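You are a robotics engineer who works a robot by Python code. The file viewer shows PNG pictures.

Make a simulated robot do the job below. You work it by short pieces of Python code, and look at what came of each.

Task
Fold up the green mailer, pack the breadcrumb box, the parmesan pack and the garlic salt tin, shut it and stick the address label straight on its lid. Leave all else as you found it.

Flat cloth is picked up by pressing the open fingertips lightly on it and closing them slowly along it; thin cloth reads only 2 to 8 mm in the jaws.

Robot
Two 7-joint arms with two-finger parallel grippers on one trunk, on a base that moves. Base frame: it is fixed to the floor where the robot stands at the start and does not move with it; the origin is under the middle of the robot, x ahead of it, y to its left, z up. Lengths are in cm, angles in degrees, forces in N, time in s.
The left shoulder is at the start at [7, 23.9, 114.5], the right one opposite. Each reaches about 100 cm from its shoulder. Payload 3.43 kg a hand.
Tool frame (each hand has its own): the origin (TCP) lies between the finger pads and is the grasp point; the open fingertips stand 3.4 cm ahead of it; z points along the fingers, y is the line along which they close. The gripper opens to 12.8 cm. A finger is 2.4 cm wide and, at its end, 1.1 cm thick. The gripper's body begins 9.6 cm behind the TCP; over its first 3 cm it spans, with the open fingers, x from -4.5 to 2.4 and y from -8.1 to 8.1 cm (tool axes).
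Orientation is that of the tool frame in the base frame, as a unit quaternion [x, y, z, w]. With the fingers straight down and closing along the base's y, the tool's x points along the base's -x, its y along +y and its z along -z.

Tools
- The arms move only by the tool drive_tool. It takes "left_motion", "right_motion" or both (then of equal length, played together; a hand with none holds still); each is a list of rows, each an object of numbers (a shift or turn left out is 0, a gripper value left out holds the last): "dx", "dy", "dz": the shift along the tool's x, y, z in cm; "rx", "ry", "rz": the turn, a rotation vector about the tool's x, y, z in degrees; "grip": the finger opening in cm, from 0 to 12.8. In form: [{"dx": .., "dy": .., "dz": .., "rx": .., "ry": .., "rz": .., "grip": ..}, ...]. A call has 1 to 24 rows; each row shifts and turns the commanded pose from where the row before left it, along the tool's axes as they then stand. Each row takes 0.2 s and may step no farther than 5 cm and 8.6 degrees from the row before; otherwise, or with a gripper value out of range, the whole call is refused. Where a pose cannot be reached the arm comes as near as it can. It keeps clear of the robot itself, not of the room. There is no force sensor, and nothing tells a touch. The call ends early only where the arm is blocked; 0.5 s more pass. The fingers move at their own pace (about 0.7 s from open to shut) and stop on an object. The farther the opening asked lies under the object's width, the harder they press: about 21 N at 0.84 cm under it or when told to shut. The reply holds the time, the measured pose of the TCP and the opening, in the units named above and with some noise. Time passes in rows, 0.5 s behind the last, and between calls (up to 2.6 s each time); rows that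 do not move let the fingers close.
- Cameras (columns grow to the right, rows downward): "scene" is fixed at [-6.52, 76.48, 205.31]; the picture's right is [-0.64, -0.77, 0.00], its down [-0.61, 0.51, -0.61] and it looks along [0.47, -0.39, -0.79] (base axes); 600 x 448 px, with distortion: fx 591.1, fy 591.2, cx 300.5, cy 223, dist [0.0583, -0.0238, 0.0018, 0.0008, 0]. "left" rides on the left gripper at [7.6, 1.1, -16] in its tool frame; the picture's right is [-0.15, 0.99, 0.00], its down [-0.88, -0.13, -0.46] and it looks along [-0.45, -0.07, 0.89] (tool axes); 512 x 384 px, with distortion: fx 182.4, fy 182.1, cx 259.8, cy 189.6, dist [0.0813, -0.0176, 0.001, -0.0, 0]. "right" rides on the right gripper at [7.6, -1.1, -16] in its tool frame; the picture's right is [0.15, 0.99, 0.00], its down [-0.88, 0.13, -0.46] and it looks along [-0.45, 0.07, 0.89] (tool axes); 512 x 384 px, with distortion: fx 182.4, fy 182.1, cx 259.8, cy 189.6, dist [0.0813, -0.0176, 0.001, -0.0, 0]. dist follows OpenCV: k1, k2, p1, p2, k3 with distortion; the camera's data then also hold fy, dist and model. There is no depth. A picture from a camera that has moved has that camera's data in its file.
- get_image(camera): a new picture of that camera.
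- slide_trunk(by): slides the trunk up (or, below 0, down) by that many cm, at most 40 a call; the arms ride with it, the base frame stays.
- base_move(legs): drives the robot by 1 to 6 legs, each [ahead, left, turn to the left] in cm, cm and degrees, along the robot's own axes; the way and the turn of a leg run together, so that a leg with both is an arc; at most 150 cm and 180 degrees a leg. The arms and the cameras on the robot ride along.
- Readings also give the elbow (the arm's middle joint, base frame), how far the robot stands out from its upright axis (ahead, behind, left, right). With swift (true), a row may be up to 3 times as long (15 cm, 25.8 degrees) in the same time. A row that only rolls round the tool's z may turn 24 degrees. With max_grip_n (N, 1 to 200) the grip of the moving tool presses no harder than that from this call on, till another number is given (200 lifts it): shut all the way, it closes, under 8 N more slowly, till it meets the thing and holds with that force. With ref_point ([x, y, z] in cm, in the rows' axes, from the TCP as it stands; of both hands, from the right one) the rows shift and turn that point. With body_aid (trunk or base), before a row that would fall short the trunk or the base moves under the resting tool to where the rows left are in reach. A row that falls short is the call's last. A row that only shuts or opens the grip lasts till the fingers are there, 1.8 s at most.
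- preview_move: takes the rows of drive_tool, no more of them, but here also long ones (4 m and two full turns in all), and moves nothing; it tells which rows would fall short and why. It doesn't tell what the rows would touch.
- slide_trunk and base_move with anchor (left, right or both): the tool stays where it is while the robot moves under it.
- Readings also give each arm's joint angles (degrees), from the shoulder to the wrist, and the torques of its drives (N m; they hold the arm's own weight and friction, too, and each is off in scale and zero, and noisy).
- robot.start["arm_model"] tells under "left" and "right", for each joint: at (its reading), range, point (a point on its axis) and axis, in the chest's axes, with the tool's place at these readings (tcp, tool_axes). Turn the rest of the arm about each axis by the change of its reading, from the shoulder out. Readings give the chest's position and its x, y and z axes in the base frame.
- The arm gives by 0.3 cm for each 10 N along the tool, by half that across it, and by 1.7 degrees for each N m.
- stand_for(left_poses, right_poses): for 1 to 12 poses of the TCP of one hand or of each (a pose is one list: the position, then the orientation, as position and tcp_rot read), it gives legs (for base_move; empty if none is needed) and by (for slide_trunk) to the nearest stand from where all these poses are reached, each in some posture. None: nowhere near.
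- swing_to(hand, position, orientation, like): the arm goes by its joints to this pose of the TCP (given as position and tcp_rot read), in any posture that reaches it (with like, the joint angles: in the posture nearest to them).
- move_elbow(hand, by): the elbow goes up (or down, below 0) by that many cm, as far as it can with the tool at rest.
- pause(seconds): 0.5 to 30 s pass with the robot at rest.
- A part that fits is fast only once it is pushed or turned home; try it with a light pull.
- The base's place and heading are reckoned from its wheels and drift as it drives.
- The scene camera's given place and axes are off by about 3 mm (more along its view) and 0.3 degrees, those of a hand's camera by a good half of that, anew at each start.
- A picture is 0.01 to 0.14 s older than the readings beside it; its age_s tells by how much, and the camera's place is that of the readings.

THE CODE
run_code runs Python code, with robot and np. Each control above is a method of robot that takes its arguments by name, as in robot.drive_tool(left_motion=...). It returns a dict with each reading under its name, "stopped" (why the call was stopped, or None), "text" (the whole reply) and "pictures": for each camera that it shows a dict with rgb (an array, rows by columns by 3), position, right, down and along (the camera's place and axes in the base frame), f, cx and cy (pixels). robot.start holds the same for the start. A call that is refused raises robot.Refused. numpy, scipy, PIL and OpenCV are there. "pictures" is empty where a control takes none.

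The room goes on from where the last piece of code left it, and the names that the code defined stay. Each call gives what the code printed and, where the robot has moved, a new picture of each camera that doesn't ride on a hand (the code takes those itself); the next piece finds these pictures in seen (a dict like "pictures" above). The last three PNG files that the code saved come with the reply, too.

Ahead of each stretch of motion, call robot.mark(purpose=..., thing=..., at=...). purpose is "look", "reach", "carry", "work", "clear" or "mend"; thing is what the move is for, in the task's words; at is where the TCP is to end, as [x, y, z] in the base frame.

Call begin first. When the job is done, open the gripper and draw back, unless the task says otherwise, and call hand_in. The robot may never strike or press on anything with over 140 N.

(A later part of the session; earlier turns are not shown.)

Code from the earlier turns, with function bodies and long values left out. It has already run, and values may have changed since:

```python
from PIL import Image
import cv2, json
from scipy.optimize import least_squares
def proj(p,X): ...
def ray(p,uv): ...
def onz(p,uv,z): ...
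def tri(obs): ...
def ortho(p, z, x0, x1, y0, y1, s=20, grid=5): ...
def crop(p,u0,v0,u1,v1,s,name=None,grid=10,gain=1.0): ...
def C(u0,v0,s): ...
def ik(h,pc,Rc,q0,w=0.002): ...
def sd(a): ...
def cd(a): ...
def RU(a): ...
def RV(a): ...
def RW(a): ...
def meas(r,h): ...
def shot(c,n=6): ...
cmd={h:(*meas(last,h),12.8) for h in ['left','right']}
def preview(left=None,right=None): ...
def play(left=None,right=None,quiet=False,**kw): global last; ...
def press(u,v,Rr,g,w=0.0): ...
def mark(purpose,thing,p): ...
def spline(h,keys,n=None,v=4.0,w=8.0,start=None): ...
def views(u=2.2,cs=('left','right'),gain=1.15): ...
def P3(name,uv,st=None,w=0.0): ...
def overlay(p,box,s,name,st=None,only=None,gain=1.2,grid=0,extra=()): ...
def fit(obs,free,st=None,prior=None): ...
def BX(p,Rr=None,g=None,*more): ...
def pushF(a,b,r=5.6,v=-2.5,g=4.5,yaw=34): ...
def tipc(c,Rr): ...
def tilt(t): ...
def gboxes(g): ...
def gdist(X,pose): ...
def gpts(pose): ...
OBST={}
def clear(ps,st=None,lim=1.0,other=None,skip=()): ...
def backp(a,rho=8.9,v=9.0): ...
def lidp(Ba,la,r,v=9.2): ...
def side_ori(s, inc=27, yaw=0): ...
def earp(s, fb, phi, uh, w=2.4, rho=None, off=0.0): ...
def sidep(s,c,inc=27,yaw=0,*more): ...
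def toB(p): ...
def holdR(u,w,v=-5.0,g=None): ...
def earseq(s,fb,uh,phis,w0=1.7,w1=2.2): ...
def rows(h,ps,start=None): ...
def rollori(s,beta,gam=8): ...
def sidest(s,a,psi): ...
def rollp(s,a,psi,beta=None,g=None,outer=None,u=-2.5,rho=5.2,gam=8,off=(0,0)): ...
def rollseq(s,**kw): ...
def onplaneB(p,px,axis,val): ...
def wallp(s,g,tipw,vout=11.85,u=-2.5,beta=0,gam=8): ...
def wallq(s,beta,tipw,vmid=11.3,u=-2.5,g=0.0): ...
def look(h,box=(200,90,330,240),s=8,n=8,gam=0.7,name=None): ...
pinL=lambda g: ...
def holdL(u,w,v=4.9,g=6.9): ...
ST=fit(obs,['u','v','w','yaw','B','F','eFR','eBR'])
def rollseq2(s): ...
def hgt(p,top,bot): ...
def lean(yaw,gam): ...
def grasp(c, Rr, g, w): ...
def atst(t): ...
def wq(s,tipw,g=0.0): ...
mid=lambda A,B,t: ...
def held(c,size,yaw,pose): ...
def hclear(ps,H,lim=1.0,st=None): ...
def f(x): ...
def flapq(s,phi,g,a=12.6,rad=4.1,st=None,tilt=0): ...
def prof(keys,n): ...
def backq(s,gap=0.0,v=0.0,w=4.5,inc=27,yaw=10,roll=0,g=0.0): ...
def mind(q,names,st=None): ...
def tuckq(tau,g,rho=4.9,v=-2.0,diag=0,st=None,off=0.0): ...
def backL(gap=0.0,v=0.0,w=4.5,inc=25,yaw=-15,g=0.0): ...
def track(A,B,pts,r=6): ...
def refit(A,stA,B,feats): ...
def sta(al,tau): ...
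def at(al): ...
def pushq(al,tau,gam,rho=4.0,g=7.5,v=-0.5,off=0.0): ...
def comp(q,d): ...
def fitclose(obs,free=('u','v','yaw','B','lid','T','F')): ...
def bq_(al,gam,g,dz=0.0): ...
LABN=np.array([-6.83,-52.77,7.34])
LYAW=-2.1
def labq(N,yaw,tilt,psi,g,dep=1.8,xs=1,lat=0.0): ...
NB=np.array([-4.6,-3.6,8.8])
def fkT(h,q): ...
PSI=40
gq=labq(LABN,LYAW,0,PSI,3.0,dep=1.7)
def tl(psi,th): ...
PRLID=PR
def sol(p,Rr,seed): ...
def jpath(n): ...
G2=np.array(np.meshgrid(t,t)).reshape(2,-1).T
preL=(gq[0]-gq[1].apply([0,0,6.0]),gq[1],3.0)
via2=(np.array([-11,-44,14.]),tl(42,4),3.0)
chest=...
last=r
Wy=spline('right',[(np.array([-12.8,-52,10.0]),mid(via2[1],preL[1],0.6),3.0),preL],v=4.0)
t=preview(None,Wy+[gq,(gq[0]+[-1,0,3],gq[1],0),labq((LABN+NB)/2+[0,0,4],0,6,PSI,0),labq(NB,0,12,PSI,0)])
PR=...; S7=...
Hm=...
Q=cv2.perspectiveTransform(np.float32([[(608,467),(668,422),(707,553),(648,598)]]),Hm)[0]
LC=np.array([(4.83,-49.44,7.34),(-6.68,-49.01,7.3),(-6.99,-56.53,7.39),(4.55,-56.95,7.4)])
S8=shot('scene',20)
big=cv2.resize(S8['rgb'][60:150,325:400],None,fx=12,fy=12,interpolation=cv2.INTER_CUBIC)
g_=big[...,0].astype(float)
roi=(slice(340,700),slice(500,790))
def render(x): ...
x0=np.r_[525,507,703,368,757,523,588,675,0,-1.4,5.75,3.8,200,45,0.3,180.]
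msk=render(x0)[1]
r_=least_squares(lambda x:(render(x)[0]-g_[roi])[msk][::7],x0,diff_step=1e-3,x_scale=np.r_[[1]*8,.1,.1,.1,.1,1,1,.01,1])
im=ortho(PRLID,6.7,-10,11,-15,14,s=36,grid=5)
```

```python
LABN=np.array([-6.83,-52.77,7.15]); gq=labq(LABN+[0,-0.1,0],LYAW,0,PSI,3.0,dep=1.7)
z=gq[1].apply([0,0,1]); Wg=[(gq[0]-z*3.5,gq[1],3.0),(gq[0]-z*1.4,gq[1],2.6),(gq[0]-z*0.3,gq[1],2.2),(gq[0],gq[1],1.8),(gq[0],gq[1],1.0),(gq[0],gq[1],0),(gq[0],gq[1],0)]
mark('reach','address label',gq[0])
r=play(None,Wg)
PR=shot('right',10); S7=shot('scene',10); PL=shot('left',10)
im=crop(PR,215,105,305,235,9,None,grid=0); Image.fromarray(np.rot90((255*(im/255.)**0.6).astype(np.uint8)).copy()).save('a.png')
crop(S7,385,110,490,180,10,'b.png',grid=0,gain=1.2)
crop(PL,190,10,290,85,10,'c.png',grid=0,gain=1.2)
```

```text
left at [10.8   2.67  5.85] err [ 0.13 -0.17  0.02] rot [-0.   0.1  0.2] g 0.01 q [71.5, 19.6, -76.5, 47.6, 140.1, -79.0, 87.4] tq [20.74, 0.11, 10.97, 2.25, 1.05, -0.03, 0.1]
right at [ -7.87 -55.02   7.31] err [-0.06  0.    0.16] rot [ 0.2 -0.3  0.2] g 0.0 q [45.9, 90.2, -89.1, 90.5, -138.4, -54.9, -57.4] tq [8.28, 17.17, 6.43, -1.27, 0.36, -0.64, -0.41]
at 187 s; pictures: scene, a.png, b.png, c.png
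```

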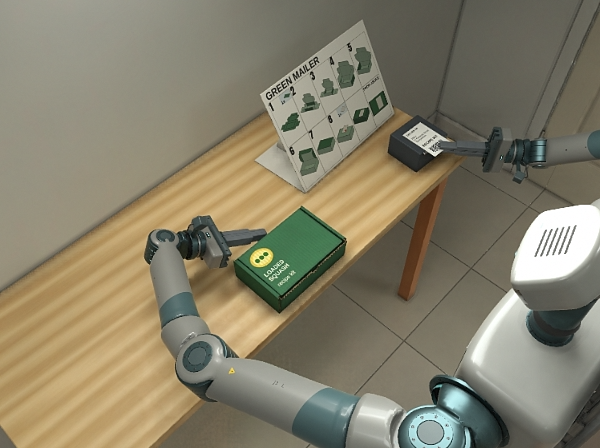

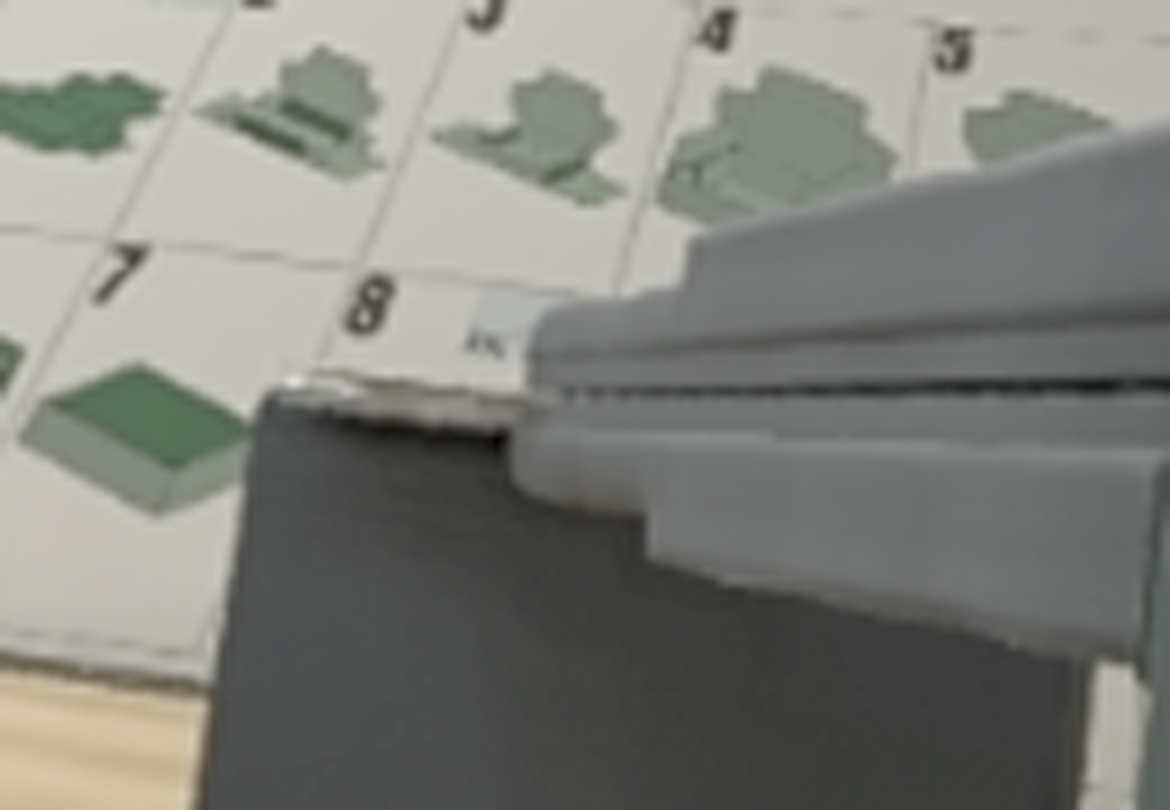

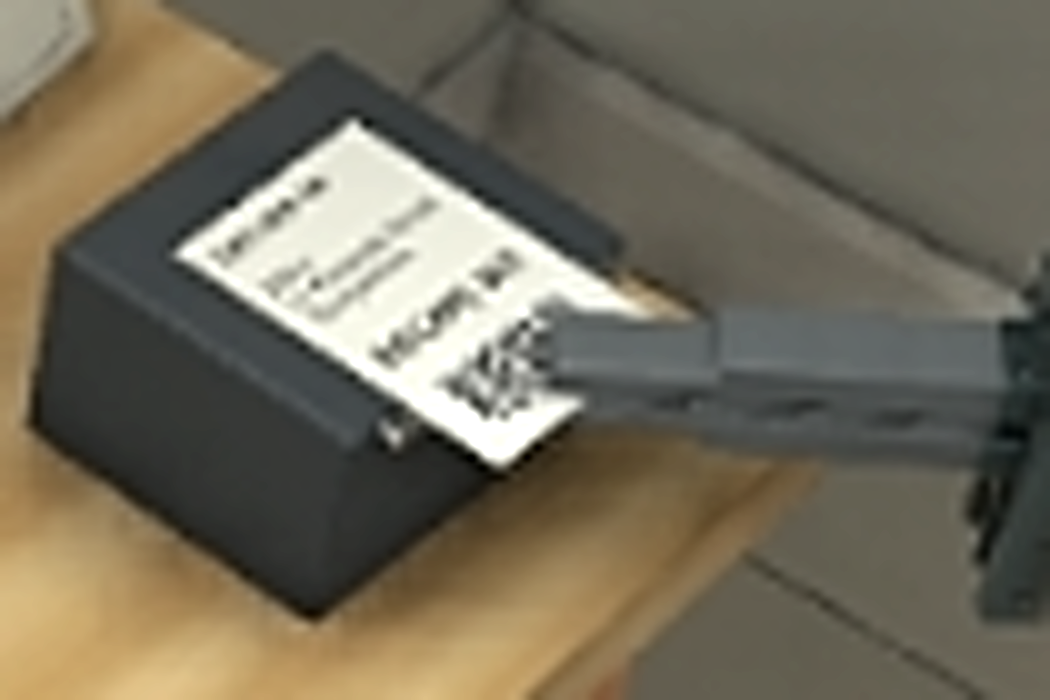

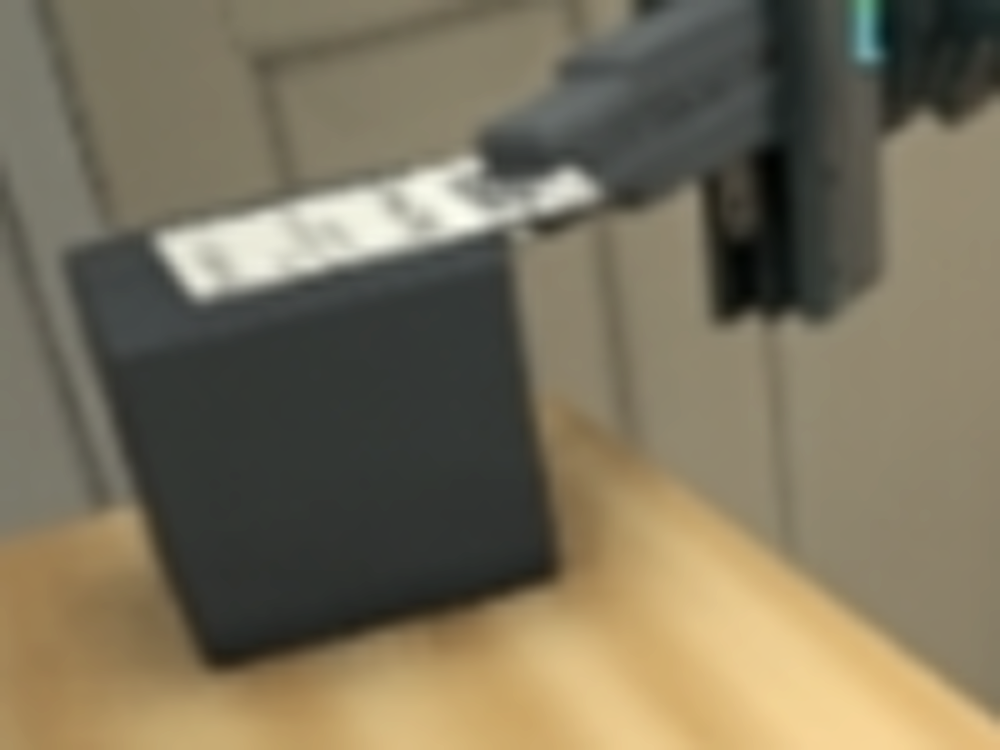

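```python
N0=LABN+[0,-0.1,0]; PINCH=meas(last,'right')
Wl=[labq(N0+[0.02,0,0.5],LYAW,2,PSI,0,dep=1.7),labq(N0+[0,0,1.5],LYAW,4,PSI,0,dep=1.7),labq(N0+[-0.2,0,3.0],LYAW,5,PSI,0,dep=1.7),labq(N0+[-0.6,0.5,5.0],LYAW,5,PSI,0,dep=1.7)]
mark('carry','address label',labq(NB,0,12,PSI,0)[0])
r=play(None,Wl)
PR=shot('right',10); S7=shot('scene',10); PL=shot('left',10)
im=crop(PR,195,95,305,235,8,None,grid=0); Image.fromarray(np.rot90((255*(im/255.)**0.8).astype(np.uint8)).copy()).save('a.png')
crop(S7,385,100,490,180,10,'b.png',grid=0,gain=1.2)
crop(PL,190,0,290,85,10,'c.png',grid=0,gain=1.2)
```

```text
left at [10.79  2.68  5.85] err [ 0.12 -0.15  0.02] rot [-0.   0.1  0.2] g 0.01 q [71.5, 19.6, -76.5, 47.6, 140.1, -79.0, 87.4] tq [21.63, -0.34, 10.48, 2.38, 1.07, -0.05, 0.15]
right at [ -8.29 -54.52  12.04] err [ 0.12  0.   -0.19] rot [0.2 0.1 0.1] g 0.0 q [48.1, 96.2, -84.4, 97.3, -144.8, -46.8, -45.7] tq [8.65, 17.77, 8.59, -0.79, 0.67, -1.13, -0.43]
at 188 s; pictures: scene, a.png, b.png, c.png
```

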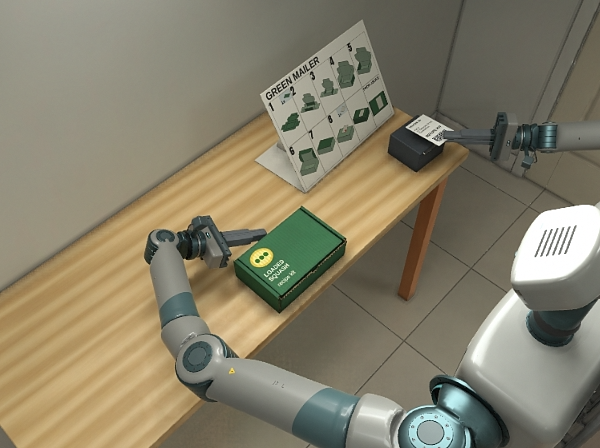

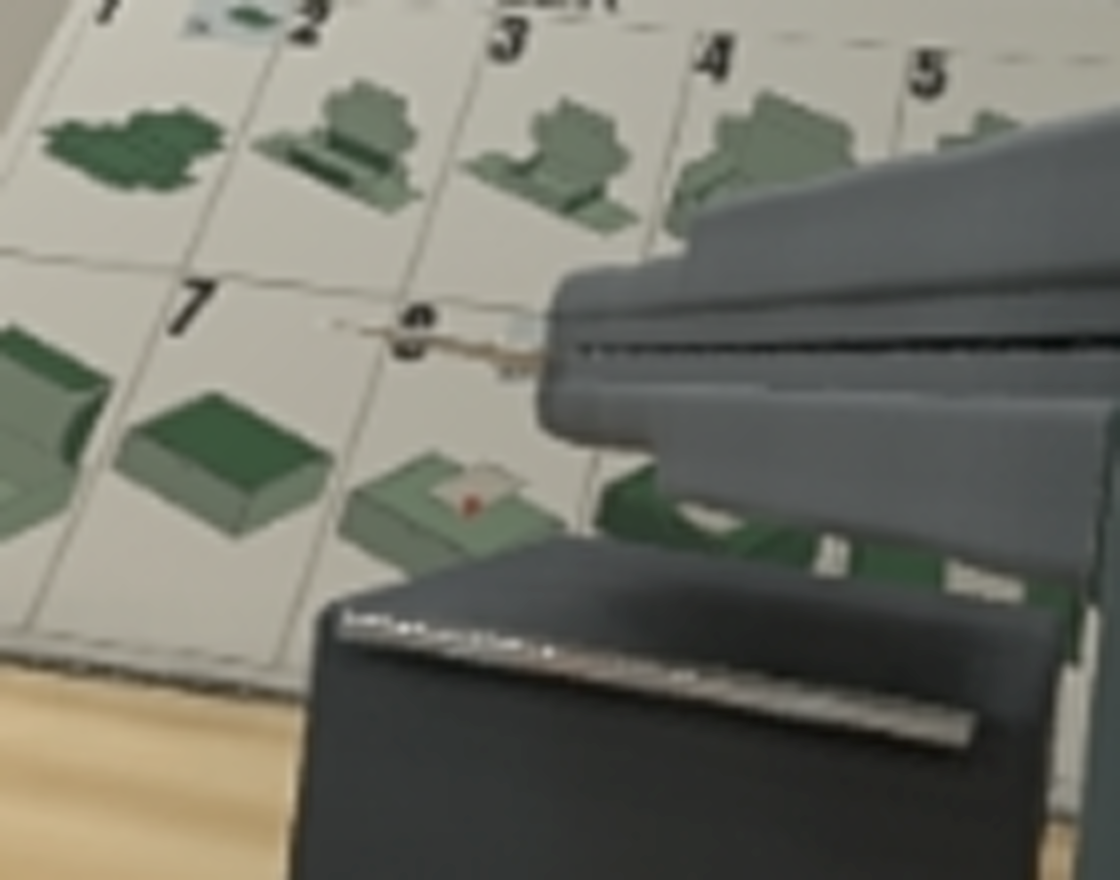

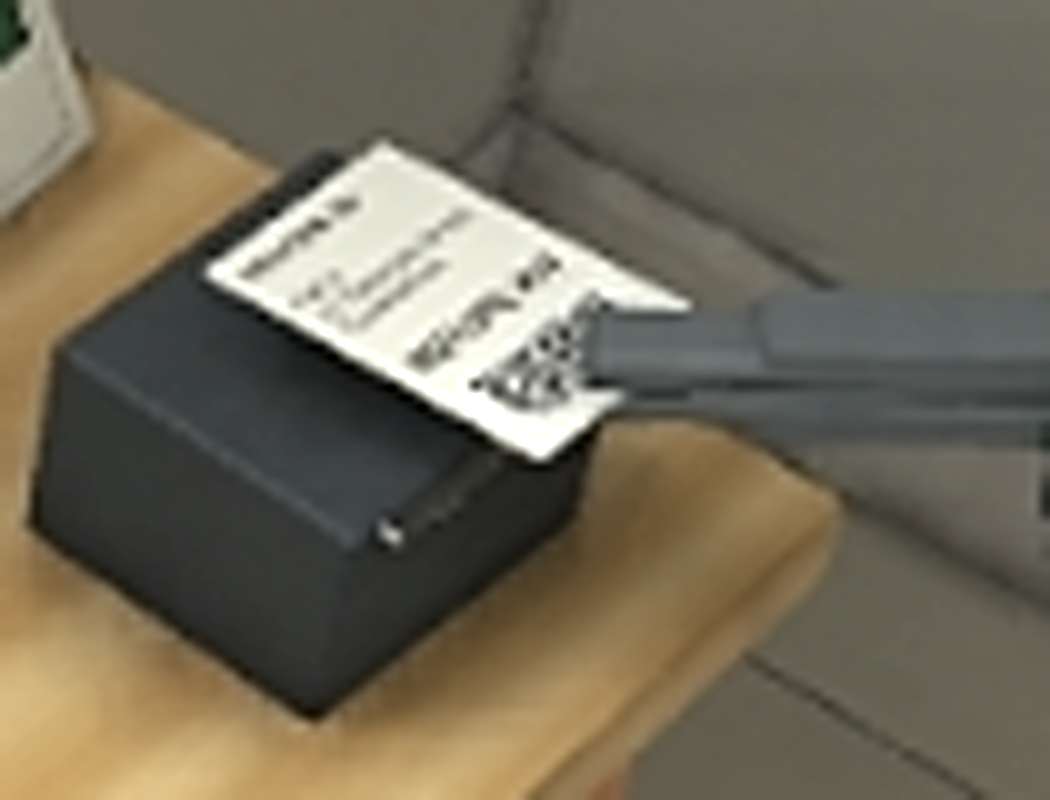

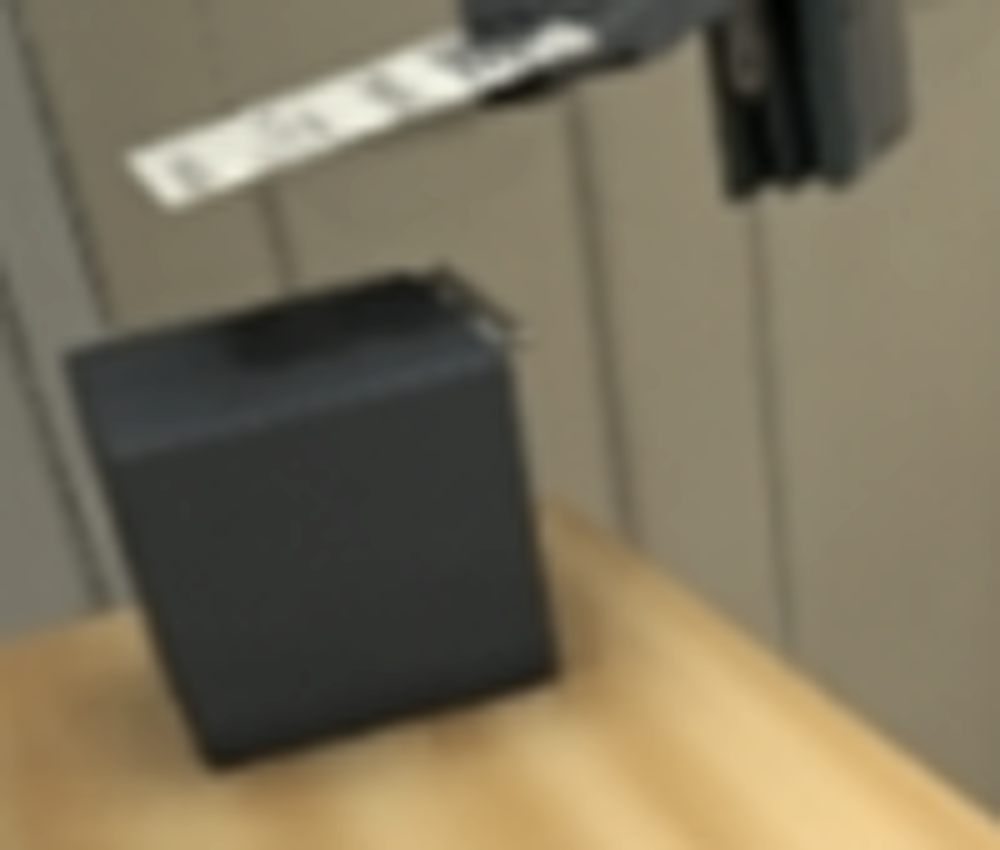

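```python
ST.update(u=0.55,v=-0.38,yaw=0,B=90,lid=91.3)
TL=11; NT=np.array([-5.05,-2.45,9.04])
hov=labq(NT+[0,0,1.4],0,TL,PSI,0,dep=1.7)
Rr_=spline('right',[labq([-7.5,-38,13.0],-1.5,6.5,PSI,0,dep=1.7),labq([-6.0,-16,12.6],-0.5,9.5,PSI,0,dep=1.7),labq(NT+[-0.05,-1.8,1.9],0,TL,PSI,0,dep=1.7)+(3.5,)],v=4.5)+[labq(NT+[0,-0.4,1.5],0,TL,PSI,0,dep=1.7),hov]
HLB=hov[1].inv().apply(RV(TL).apply(np.c_[G2[:,0]*11.5,(G2[:,1]-.5)*7.5,0*G2[:,0]])+NT+[0,0,1.4]-hov[0])
RPL=lean(0,12); GL=3.4
def prs(u,w,Rr=RPL,v=-2.35): return (press(u,v,Rr,GL,w),Rr,GL)
hl=prs(5.9,11.0)
p0,R0_,g0=cmd['left']
L=spline('left',[(p0+[1.3,1.0,3.0],R0_,0),(np.array([11.0,3.0,14.0]),mid(R0_,RPL,0.4),1.5),(hl[0]+[1.2,1.0,1.2],mid(R0_,RPL,0.85),GL),hl])
ob=OBST.pop('label',None)
clear(L,lim=1.0,other=Rr_); print('right'); clear(Rr_,lim=1.5); hclear(Rr_,HLB,1.5)
for i,q in enumerate(Rr_):
    d=gdist(q[0]+q[1].apply(HLB),L[min(i,len(L)-1)])[0]
    if d<3: print('label-left',i,round(d,1))
print(len(L),len(Rr_)); t=preview(L,Rr_)
```

```text
right
held 13 [-5.94 -4.64 10.61] ['lid 1.5']
label-left 13 2.7
14 14
14 rows; every row is in reach
at 188 s; pictures: scene
```

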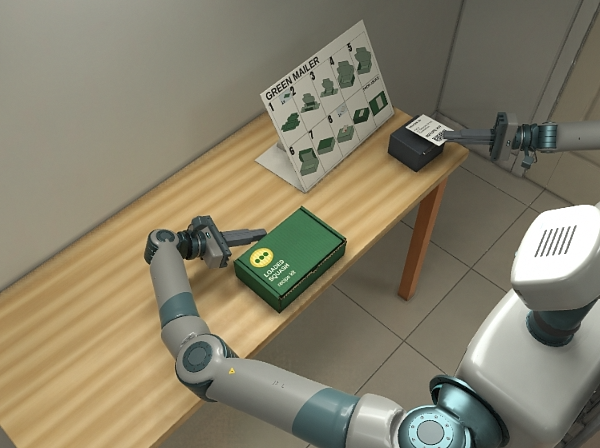

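```python
Rr_=spline('right',[labq([-7.5,-38,12.3],-1.5,1,PSI,0,dep=1.7),labq([-6.0,-16,11.8],-0.5,4,PSI,0,dep=1.7),labq(NT+[-0.05,-1.8,1.9],0,TL-0.5,PSI,0,dep=1.7)+(3.5,)],v=4.5)+[labq(NT+[0,-0.4,1.5],0,TL,PSI,0,dep=1.7),hov]
q=np.array(last['right_joint angles'])
for pq in Rr_:
    q,e=ik('right',pq[0]-chest,pq[1].as_matrix(),q); print(q.round(0),round(e,2),end='; ')
clear(Rr_,lim=1.5); hclear(Rr_,HLB,1.4)
t=preview(L,Rr_)
if 'every row' in t:
    mark('carry','address label',hov[0])
    r=play(L,Rr_)
    V=views()
```

```text
[  49.   96.  -85.  105. -140.  -42.  -53.] 0.0; [  50.   95.  -86.  111. -133.  -37.  -63.] 0.0; [  50.   93.  -87.  116. -125.  -34.  -74.] 0.0; [  50.   91.  -87.  122. -115.  -30.  -86.] 0.0; [  50.   87.  -87.  127. -100.  -26. -101.] 0.0; [  51.   83.  -87.  130.  -83.  -25. -120.] 0.0; [  55.   78.  -90.  133.  -66.  -27. -138.] 0.0; [  58.   72.  -94.  135.  -53.  -31. -151.] 0.0; [  61.   67.  -97.  137.  -44.  -36. -159.] 0.0; [  64.   61.  -99.  138.  -37.  -41. -165.] 0.0; [  66.   56. -100.  138.  -31.  -45. -168.] 0.0; [  67.   51. -101.  137.  -27.  -49. -170.] 0.0; [  67.   48. -101.  137.  -26.  -51. -171.] 0.0; [  67.   48. -101.  137.  -26.  -52. -171.] 0.0; 14 rows; every row is in reach
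left at [ 6.27 -2.57 14.74] err [-0.1  -0.22  0.16] rot [0.  0.2 0.1] g 3.42 q [102.2, 10.0, -99.3, 84.9, 91.1, -80.7, 74.8] tq [20.18, 0.32, 13.91, -0.36, -0.23, 0.08, 0.09]
right at [-5.79 -4.66 10.71] err [ 0.15 -0.02  0.1 ] rot [-0.   0.1  0.1] g 0.0 q [78.1, 45.6, -113.8, 137.8, -29.7, -56.5, -161.2] tq [20.37, 1.99, 7.73, 3.33, -0.72, -0.32, -0.47]
at 192 s; pictures: scene, left.png, right.png, cS.png
```

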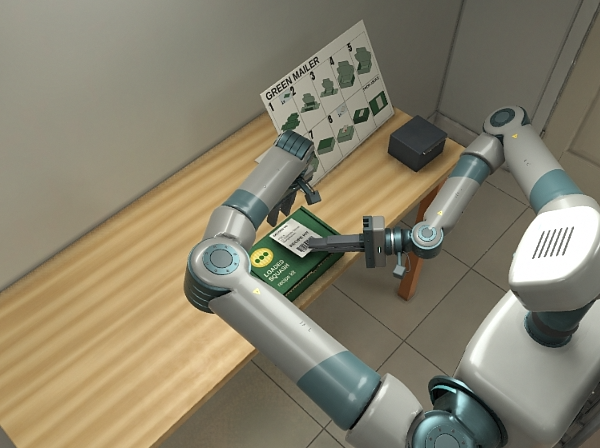

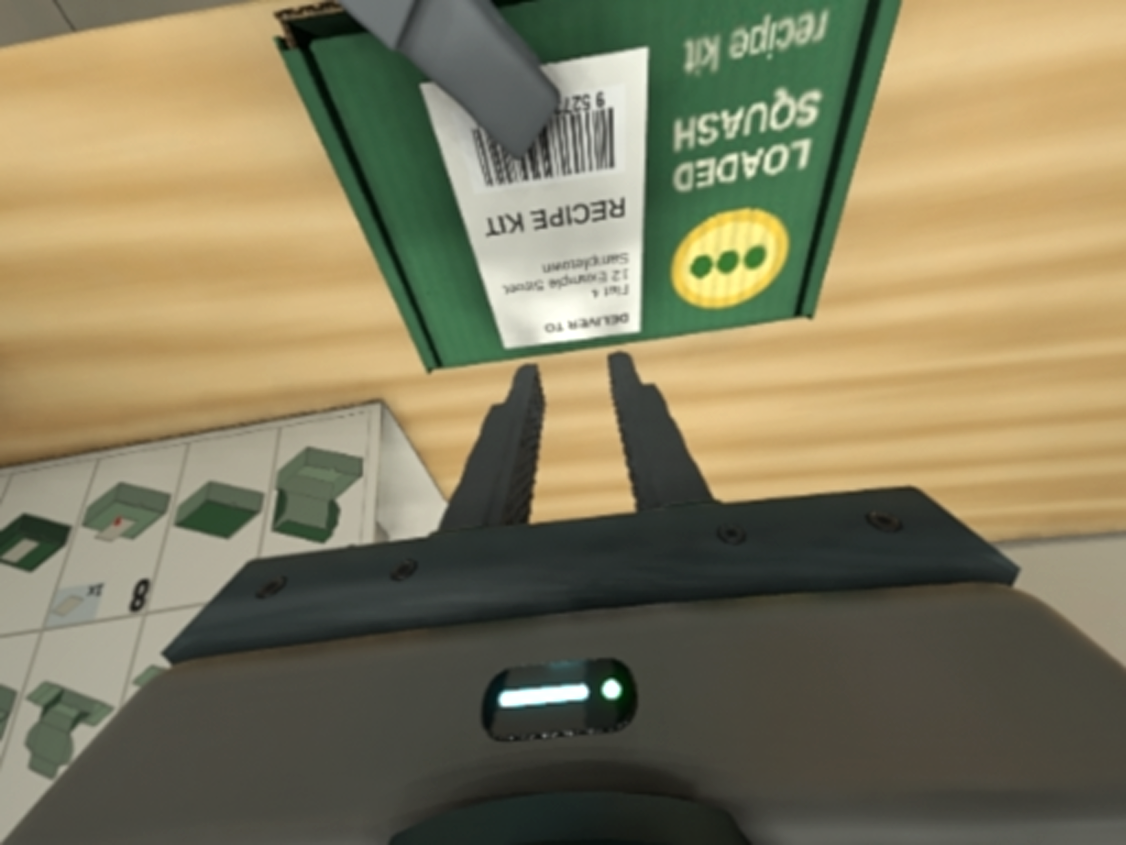

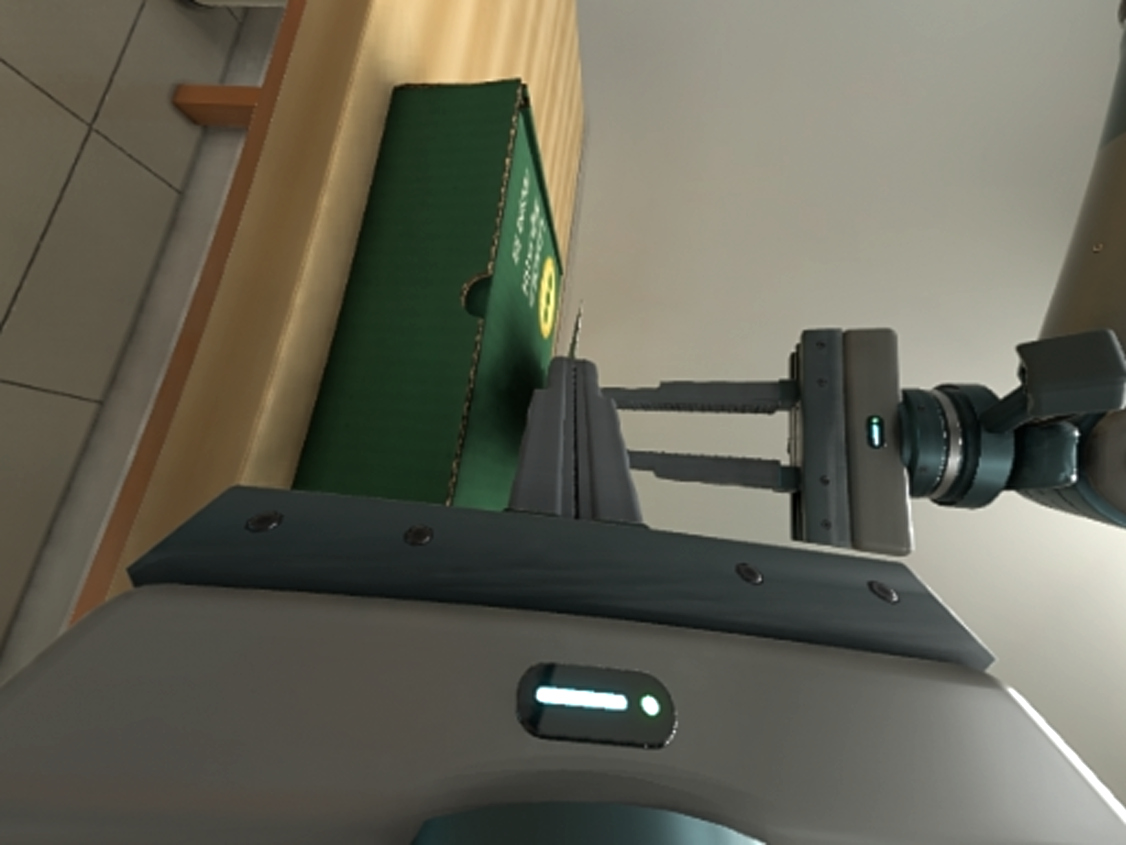

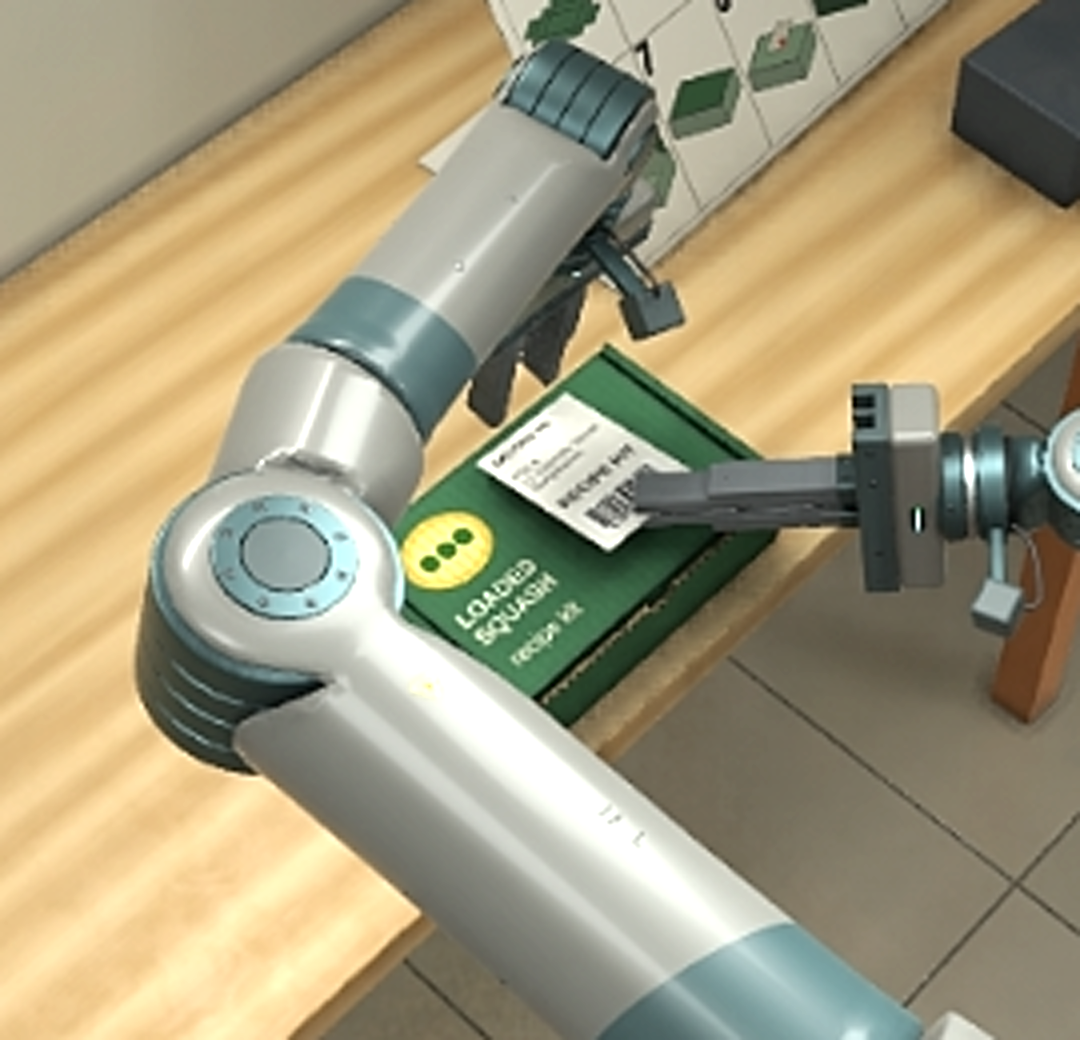

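```python
PL=shot('left',12); S9=shot('scene',12)
crop(PL,115,0,415,180,4,'a.png',grid=0,gain=1.3)
crop(S9,240,200,350,300,9,'b.png',grid=0,gain=1.1)
```

```text
at 192 s; pictures: a.png, b.png
```

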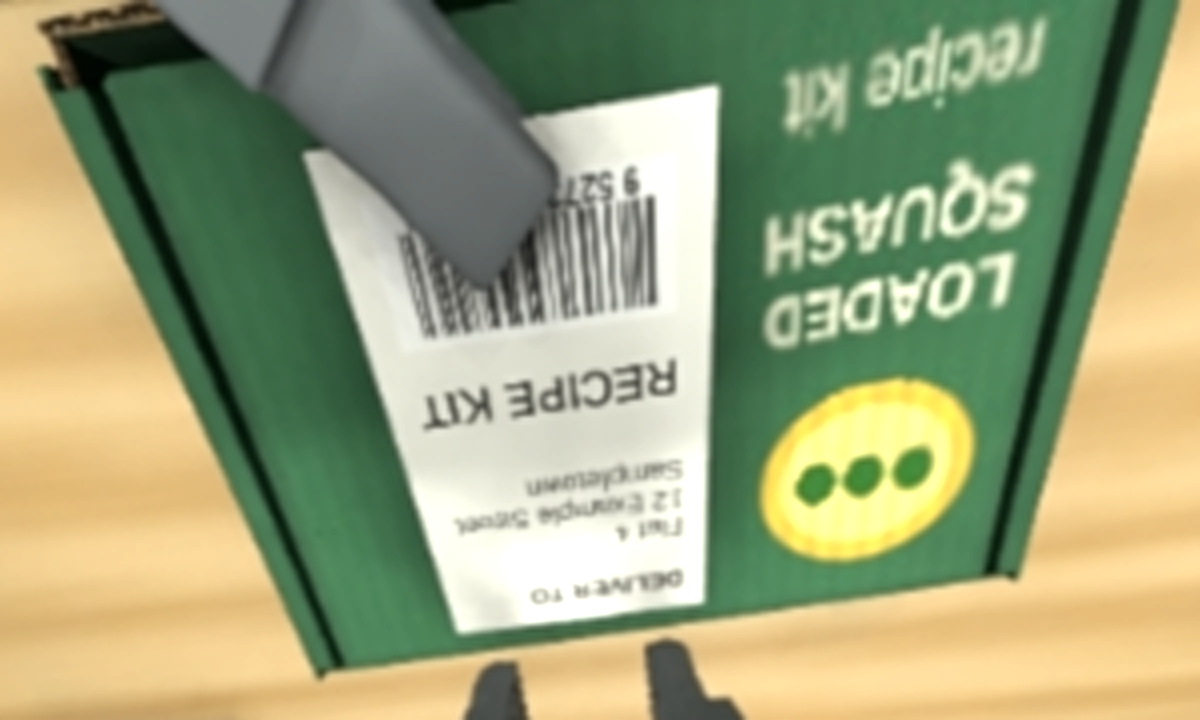

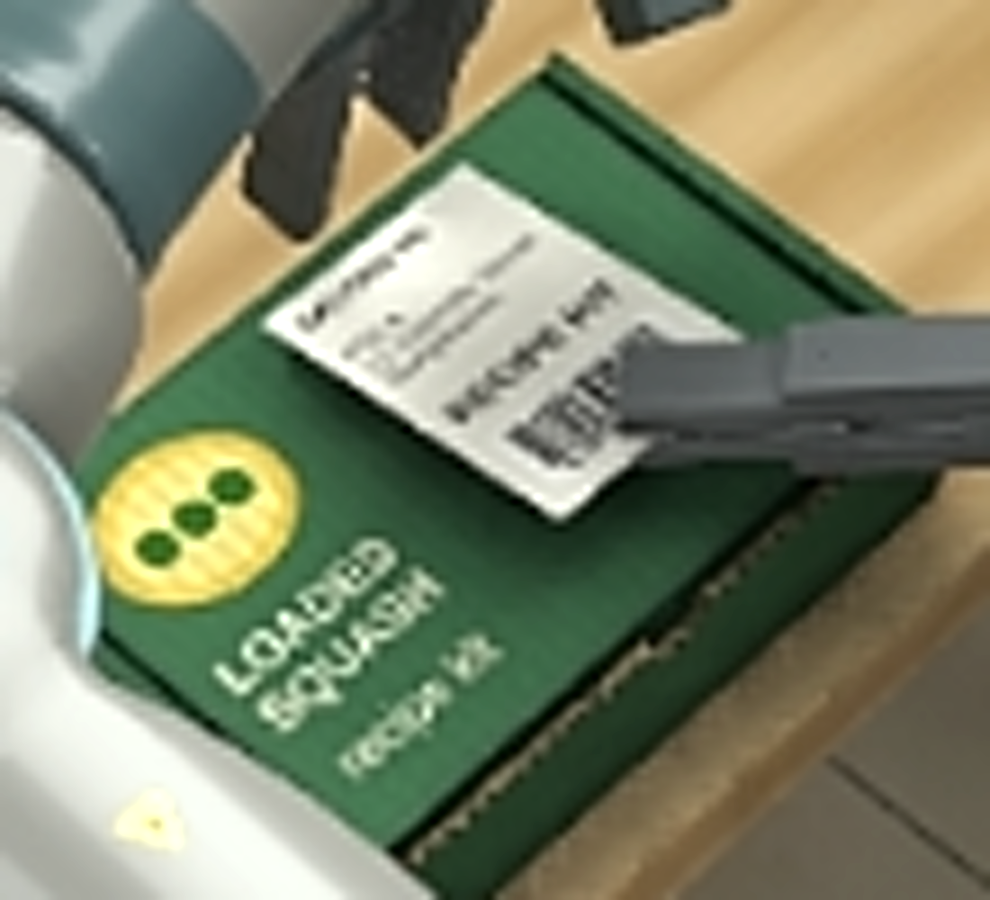

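```python
cl=C(115,0,4); cs9=C(240,200,9)
for n,a,b in [('far L',(705,603),(260,322)),('far R',(457,635),(463,162)),('near L',(720,85),(562,523)),('dot1',(914,467),(157,548)),('dot3',(816,484),(231,487)),('lid far R',(340,668),(541,80))]:
    print(n,tri([(PL,cl(*a)),(S9,cs9(*b))]))
px=[cl(*p) for p in [(705,603),(457,635),(303,153),(720,85)]]; M=np.array([(11.5,3.75,0),(11.5,-3.75,0),(0,-3.75,0),(0,3.75,0)])
ps=[cs9(*p) for p in [(260,322),(463,162)]]+[None,cs9(562,523)]
def lp(x): return (RW(x[3])*RV(x[4])*RU(x[5])).apply(M*[x[6],x[7],1])+x[:3]
def f(x):
    X=lp(x); return np.r_[np.concatenate([proj(PL,a)-b for a,b in zip(X,px)]),np.concatenate([proj(S9,a)-b for a,b in zip(X,ps) if b is not None]),(x[6:]-1)*20]
r_=least_squares(f,[-5,-2.4,10.4,0,11,0,1,1]); print(r_.x.round(2),r_.fun.round(1)); print(lp(r_.x))
E=[onz(PL,cl(*p),z) for p,z in [((340,668),6.85),((988,577),6.85),((106,77),6.55),((1128,100),6.6)]]; print(np.array(E))
print('lid back edge yaw',np.degrees(np.arctan2(-(E[1]-E[0])[0],(E[1]-E[0])[1])),'right edge yaw',np.degrees(np.arctan2((E[0]-E[2])[1],(E[0]-E[2])[0])))
```

```text
far L (array([6.24, 1.31, 8.86]), [array([-0. , -0.3]), array([-0.1, -0.1])])
far R (array([ 5.87, -6.09,  9.26]), [array([-0.1, -0.4]), array([-0.1, -0.1])])
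near L (array([-4.77,  1.49, 10.69]), [array([-1.6, -2.7]), array([-0.8, -0.1])])
dot1 (array([3.9 , 7.52, 7.18]), [array([-0.1, -0.5]), array([-0.2, -0.1])])
dot3 (array([3.9 , 4.82, 7.17]), [array([-0.1, -0.5]), array([-0.2, -0.2])])
lid far R (array([  6.97, -10.31,   8.16]), [array([-0.2, -0.8]), array([-0.3, -0.3])])
[-4.72 -2.18 10.75 -1.37  9.94 -0.52  0.97  1.  ] [-0.  -0.1 -0.2 -0.  -0.  -0.1 -0.3 -0.2 -0.3 -0.1 -0.6  0.  -1.5 -0.3 -0.7  0.1]
[[ 6.29  1.32  8.8 ]
 [ 6.13 -6.21  8.87]
 [-4.8  -5.95 10.78]
 [-4.64  1.58 10.72]]
[[  7.81 -10.89   6.85]
 [  7.98  10.49   6.85]
 [ -6.55 -10.57   6.55]
 [ -2.99  11.14   6.6 ]]
lid back edge yaw -0.46672836350029223 right edge yaw -1.260817883992772
at 192 s; pictures: none, as the robot has not moved
```

```python
mp,mR=meas(last,'right'); nrm_=mR.apply([0,1,0])
def onpl(p,uv): d=ray(p,uv); return p['position']+d*((mp-p['position'])@nrm_)/(d@nrm_)
Q=np.array([onpl(PL,a) for a in px]); print(Q)
ang=lambda a,b: round(float(np.degrees(np.arctan2((a-b)[1],(a-b)[0]))),2)
print('label sides',ang(Q[0],Q[3]),ang(Q[1],Q[2]),'ends',ang(Q[0],Q[1])-90,ang(Q[3],Q[2])-90)
zl=lambda u: 6.55+(u+6.7)/14.6*0.3
def onlid(p,uv):
    X=onz(p,uv,6.7); return onz(p,uv,zl(X[0]))
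a=[onlid(PL,cl(*p)) for p in [(340,668),(106,77),(988,577),(1113,20),(914,467),(816,484)]]; print(np.array(a))
print('lid right',ang(a[0],a[1]),'left',ang(a[2],a[3]),'back',ang(a[2],a[0])-90,'dots',ang(a[4],a[5])-90)
Qs=np.array([onpl(S9,b) for b in ps if b is not None]); print(Qs,'scene: side',ang(Qs[0],Qs[2]),'end',ang(Qs[0],Qs[1])-90)
```

```text
[[ 6.6   1.4   8.27]
 [ 6.43 -6.32  8.3 ]
 [-4.81 -6.01 10.52]
 [-4.63  1.64 10.48]]
label sides -1.26 -1.58 ends -1.269999999999996 -1.3400000000000034
[[  7.81 -10.89   6.85]
 [ -6.55 -10.57   6.55]
 [  7.98  10.49   6.85]
 [ -4.33  10.41   6.6 ]
 [  4.11   7.71   6.77]
 [  4.11   4.96   6.77]]
lid right -1.27 left 0.36 back -0.45999999999999375 dots 0.0
[[ 6.51  1.04  8.28]
 [ 6.33 -6.61  8.32]
 [-4.85  1.31 10.52]] scene: side -1.36 end -1.3599999999999994
at 192 s; pictures: none, as the robot has not moved
```

```python
NT2=NT+[-0.13,0,-0.1]; YW=1.05
Rr_=[labq(NT2+[0,0,0.8],YW,TL,PSI,0,dep=1.7),labq(NT2+[0,0,0.3],YW,TL,PSI,0,dep=1.7),labq(NT2,YW,TL,PSI,0,dep=1.7)]
L=[prs(5.8,9.8,v=-2.25),prs(5.75,8.5,v=-2.25),prs(5.7,7.6,v=-2.25),prs(5.7,7.05,v=-2.25),prs(5.7,6.65,v=-2.25)]
mark('carry','address label',Rr_[-1][0])
r=play(L,Rr_)
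PL=shot('left',10); S9=shot('scene',10); PR=shot('right',8)
crop(PL,100,0,430,200,3,'a.png',grid=0,gain=1.3)
crop(S9,240,200,350,300,9,'b.png',grid=0,gain=1.1)
im=crop(PR,200,80,330,240,7,None,grid=0); Image.fromarray(np.rot90((255*(im/255.)**0.7).astype(np.uint8)).copy()).save('c.png')
```

```text
left at [ 5.92 -2.54 10.58] err [-0.25 -0.29  0.35] rot [0.  0.2 0.1] g 3.42 q [100.0, 10.0, -102.0, 86.1, 88.9, -77.5, 76.5] tq [16.85, -1.01, 10.78, -0.03, 0.02, 0.2, 0.12]
right at [-5.98 -4.62  9.21] err [0.05 0.03 0.1 ] rot [ 0.   0.1 -0.1] g 0.0 q [76.6, 45.9, -113.9, 136.2, -32.2, -54.3, -160.1] tq [20.41, 2.7, 7.98, 3.28, -0.86, -0.37, -0.47]
at 194 s; pictures: scene, a.png, b.png, c.png
```

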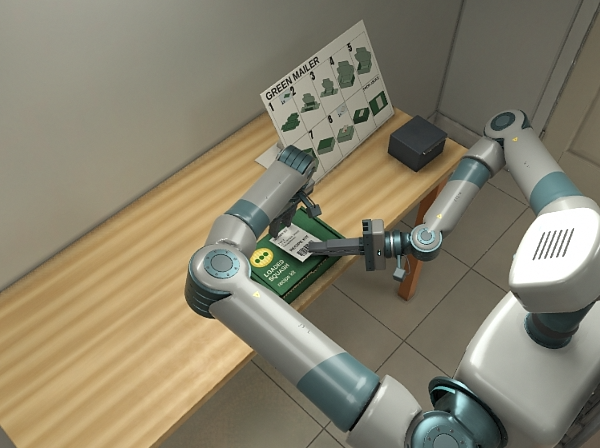

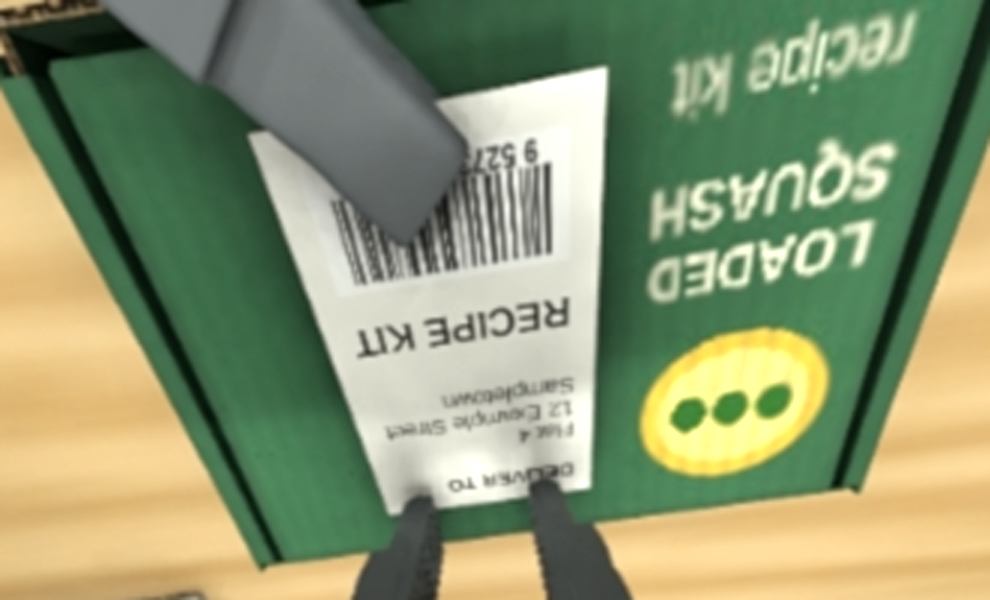

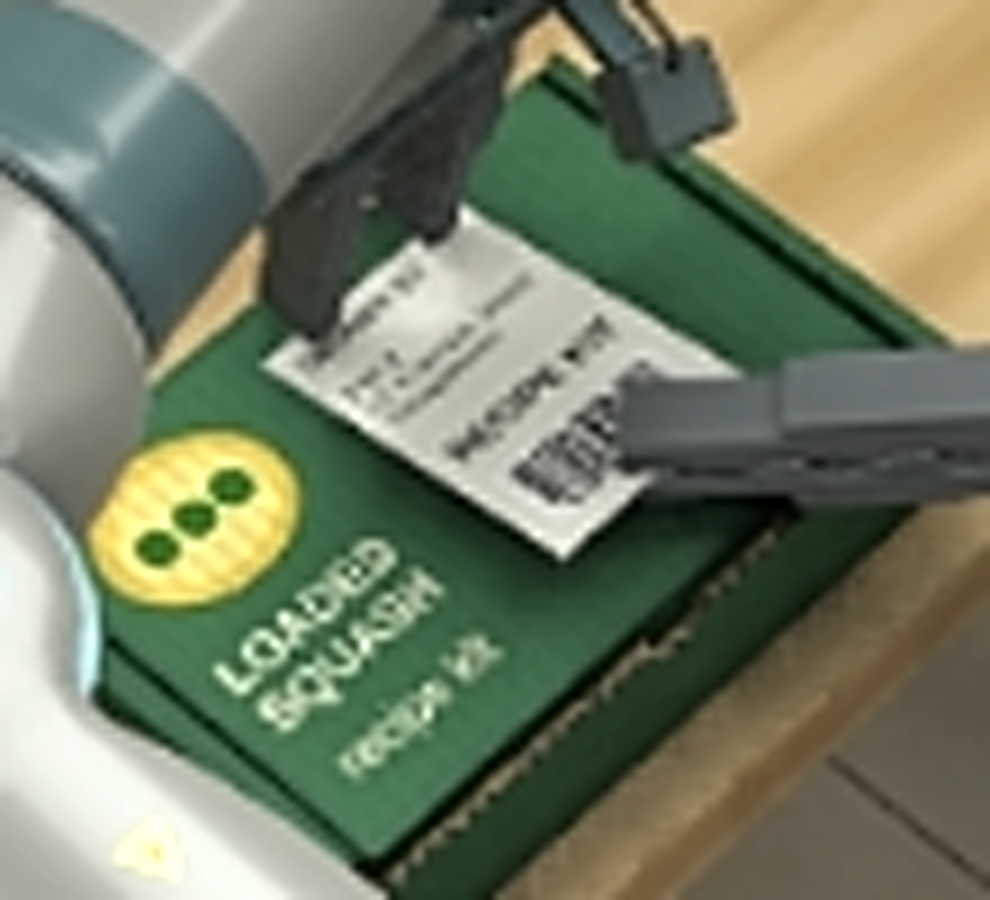

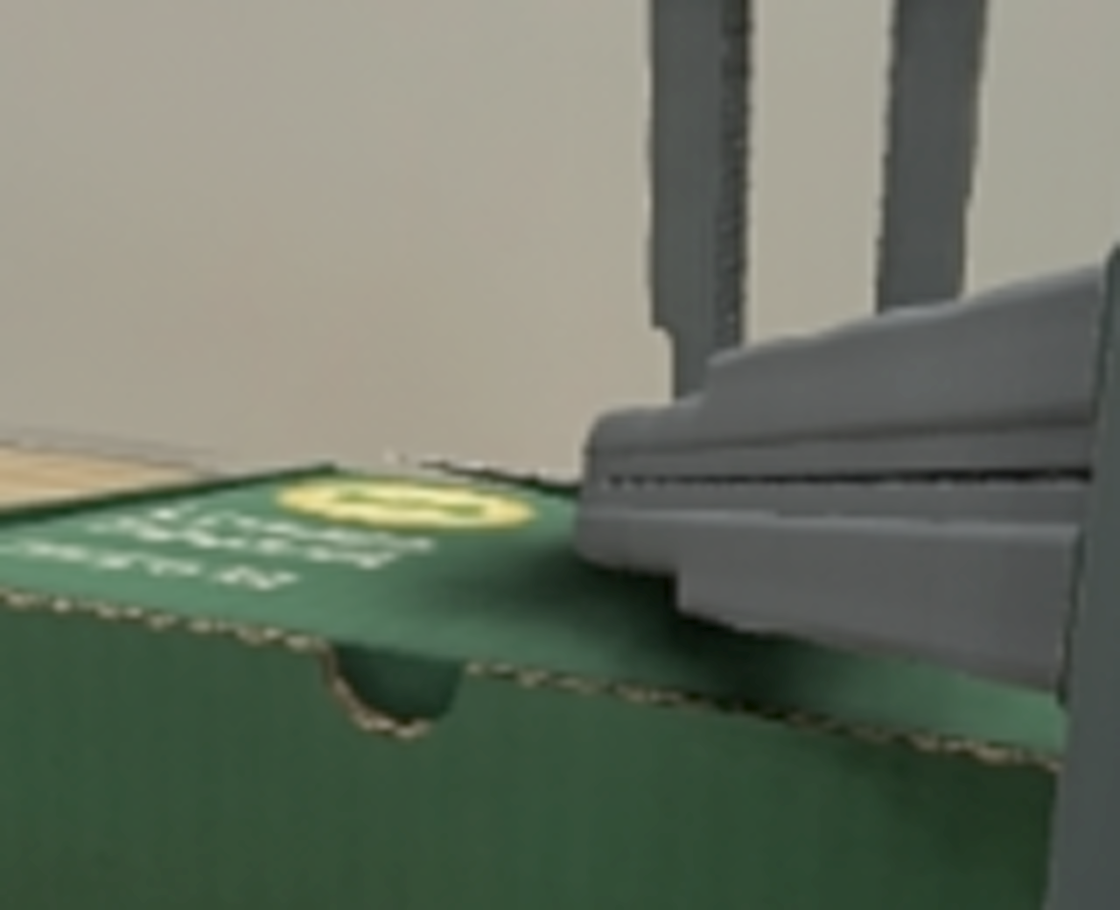

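```python
p0,R0_,g0=cmd['right']; bk=-np.array([cd(41),sd(41),0])
Rr_=[(p0,R0_,1.0),(p0+bk*0.6,R0_,1.0),(p0+bk*1.8+[0,0,0.05],R0_,1.0),(p0+bk*3.2+[0,0,0.2],R0_,1.0),(p0+bk*5.2+[0,0,0.7],R0_,1.0),(p0+bk*7.5+[0.5,-1,1.8],R0_,2.0)]
clear(Rr_,lim=0.6)
t=preview(None,Rr_)
if 'every row' in t:
    mark('clear','address label',Rr_[-1][0])
    r=play(None,Rr_)
    PL=shot('left',10); S9=shot('scene',10); PR=shot('right',8)
    crop(PL,100,0,430,200,3,'a.png',grid=0,gain=1.3)
    crop(S9,240,200,350,300,9,'b.png',grid=0,gain=1.1)
    im=crop(PR,190,60,330,240,6,None,grid=0); Image.fromarray(np.rot90((255*(im/255.)**0.7).astype(np.uint8)).copy()).save('c.png')
```

```text
0 [-6.03 -4.65  9.11] F/fing- 0.5; lid/tip- 0.3
1 [-6.48 -5.05  9.11] F/fing- 0.5; lid/tip- 0.4
2 [-7.39 -5.83  9.16] F/fing- 0.6; lid/tip- 0.5
6 rows; right hand would fall short: row 6 (row 6: joint 4 at its end (1 is at the shoulder); short by 0.8 cm and 0.0 degrees; the last pose is in reach with the trunk moved by 5.0 cm; with body_aid the robot looks for a place from which the rows are in reach)
at 194 s; pictures: scene
```

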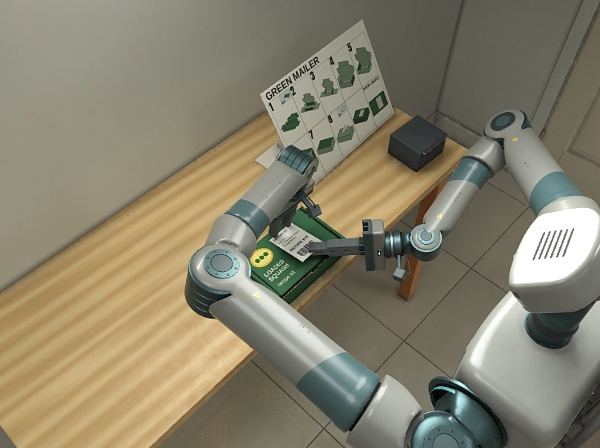

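```python
Rr_=Rr_[:4]+[(p0+bk*4.8+[0,-0.8,0.6],RW(4)*R0_,1.0)]
Rr_+=spline('right',[(np.array([-11.0,-13,11.0]),RW(14)*R0_,2.0),(np.array([-11.5,-19,12.0]),RW(20)*R0_,4.0)],start=Rr_[-1],v=3.5)
clear(Rr_,lim=0.6)
t=preview(None,Rr_)
if 'every row' in t:
    mark('clear','address label',Rr_[-1][0])
    r=play(None,Rr_)
    PL=shot('left',10); S9=shot('scene',10); PR=shot('right',8)
    crop(PL,100,0,430,200,3,'a.png',grid=0,gain=1.3)
    crop(S9,240,200,350,300,9,'b.png',grid=0,gain=1.1)
    im=crop(PR,170,40,330,240,6,None,grid=0); Image.fromarray(np.rot90((255*(im/255.)**0.7).astype(np.uint8)).copy()).save('c.png')
```

```text
0 [-6.03 -4.65  9.11] F/fing- 0.5; lid/tip- 0.3
1 [-6.48 -5.05  9.11] F/fing- 0.5; lid/tip- 0.4
2 [-7.39 -5.83  9.16] F/fing- 0.6; lid/tip- 0.5
9 rows; every row is in reach
left at [ 6.14 -2.51 10.44] err [-0.02 -0.26  0.21] rot [0.  0.3 0.1] g 3.42 q [99.6, 10.0, -102.2, 86.1, 88.6, -77.2, 76.4] tq [17.83, 0.03, 12.25, 0.06, -0.07, 0.42, 0.13]
right at [-11.64 -18.67  12.14] err [-0.14  0.33  0.14] rot [ 0.1 -0.1  0.1] g 4.05 q [78.1, 77.0, -108.8, 131.9, -123.0, -12.1, -73.9] tq [13.25, 4.65, 7.84, 3.0, 0.12, -1.24, -0.48]
at 198 s; pictures: scene, a.png, b.png, c.png
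```

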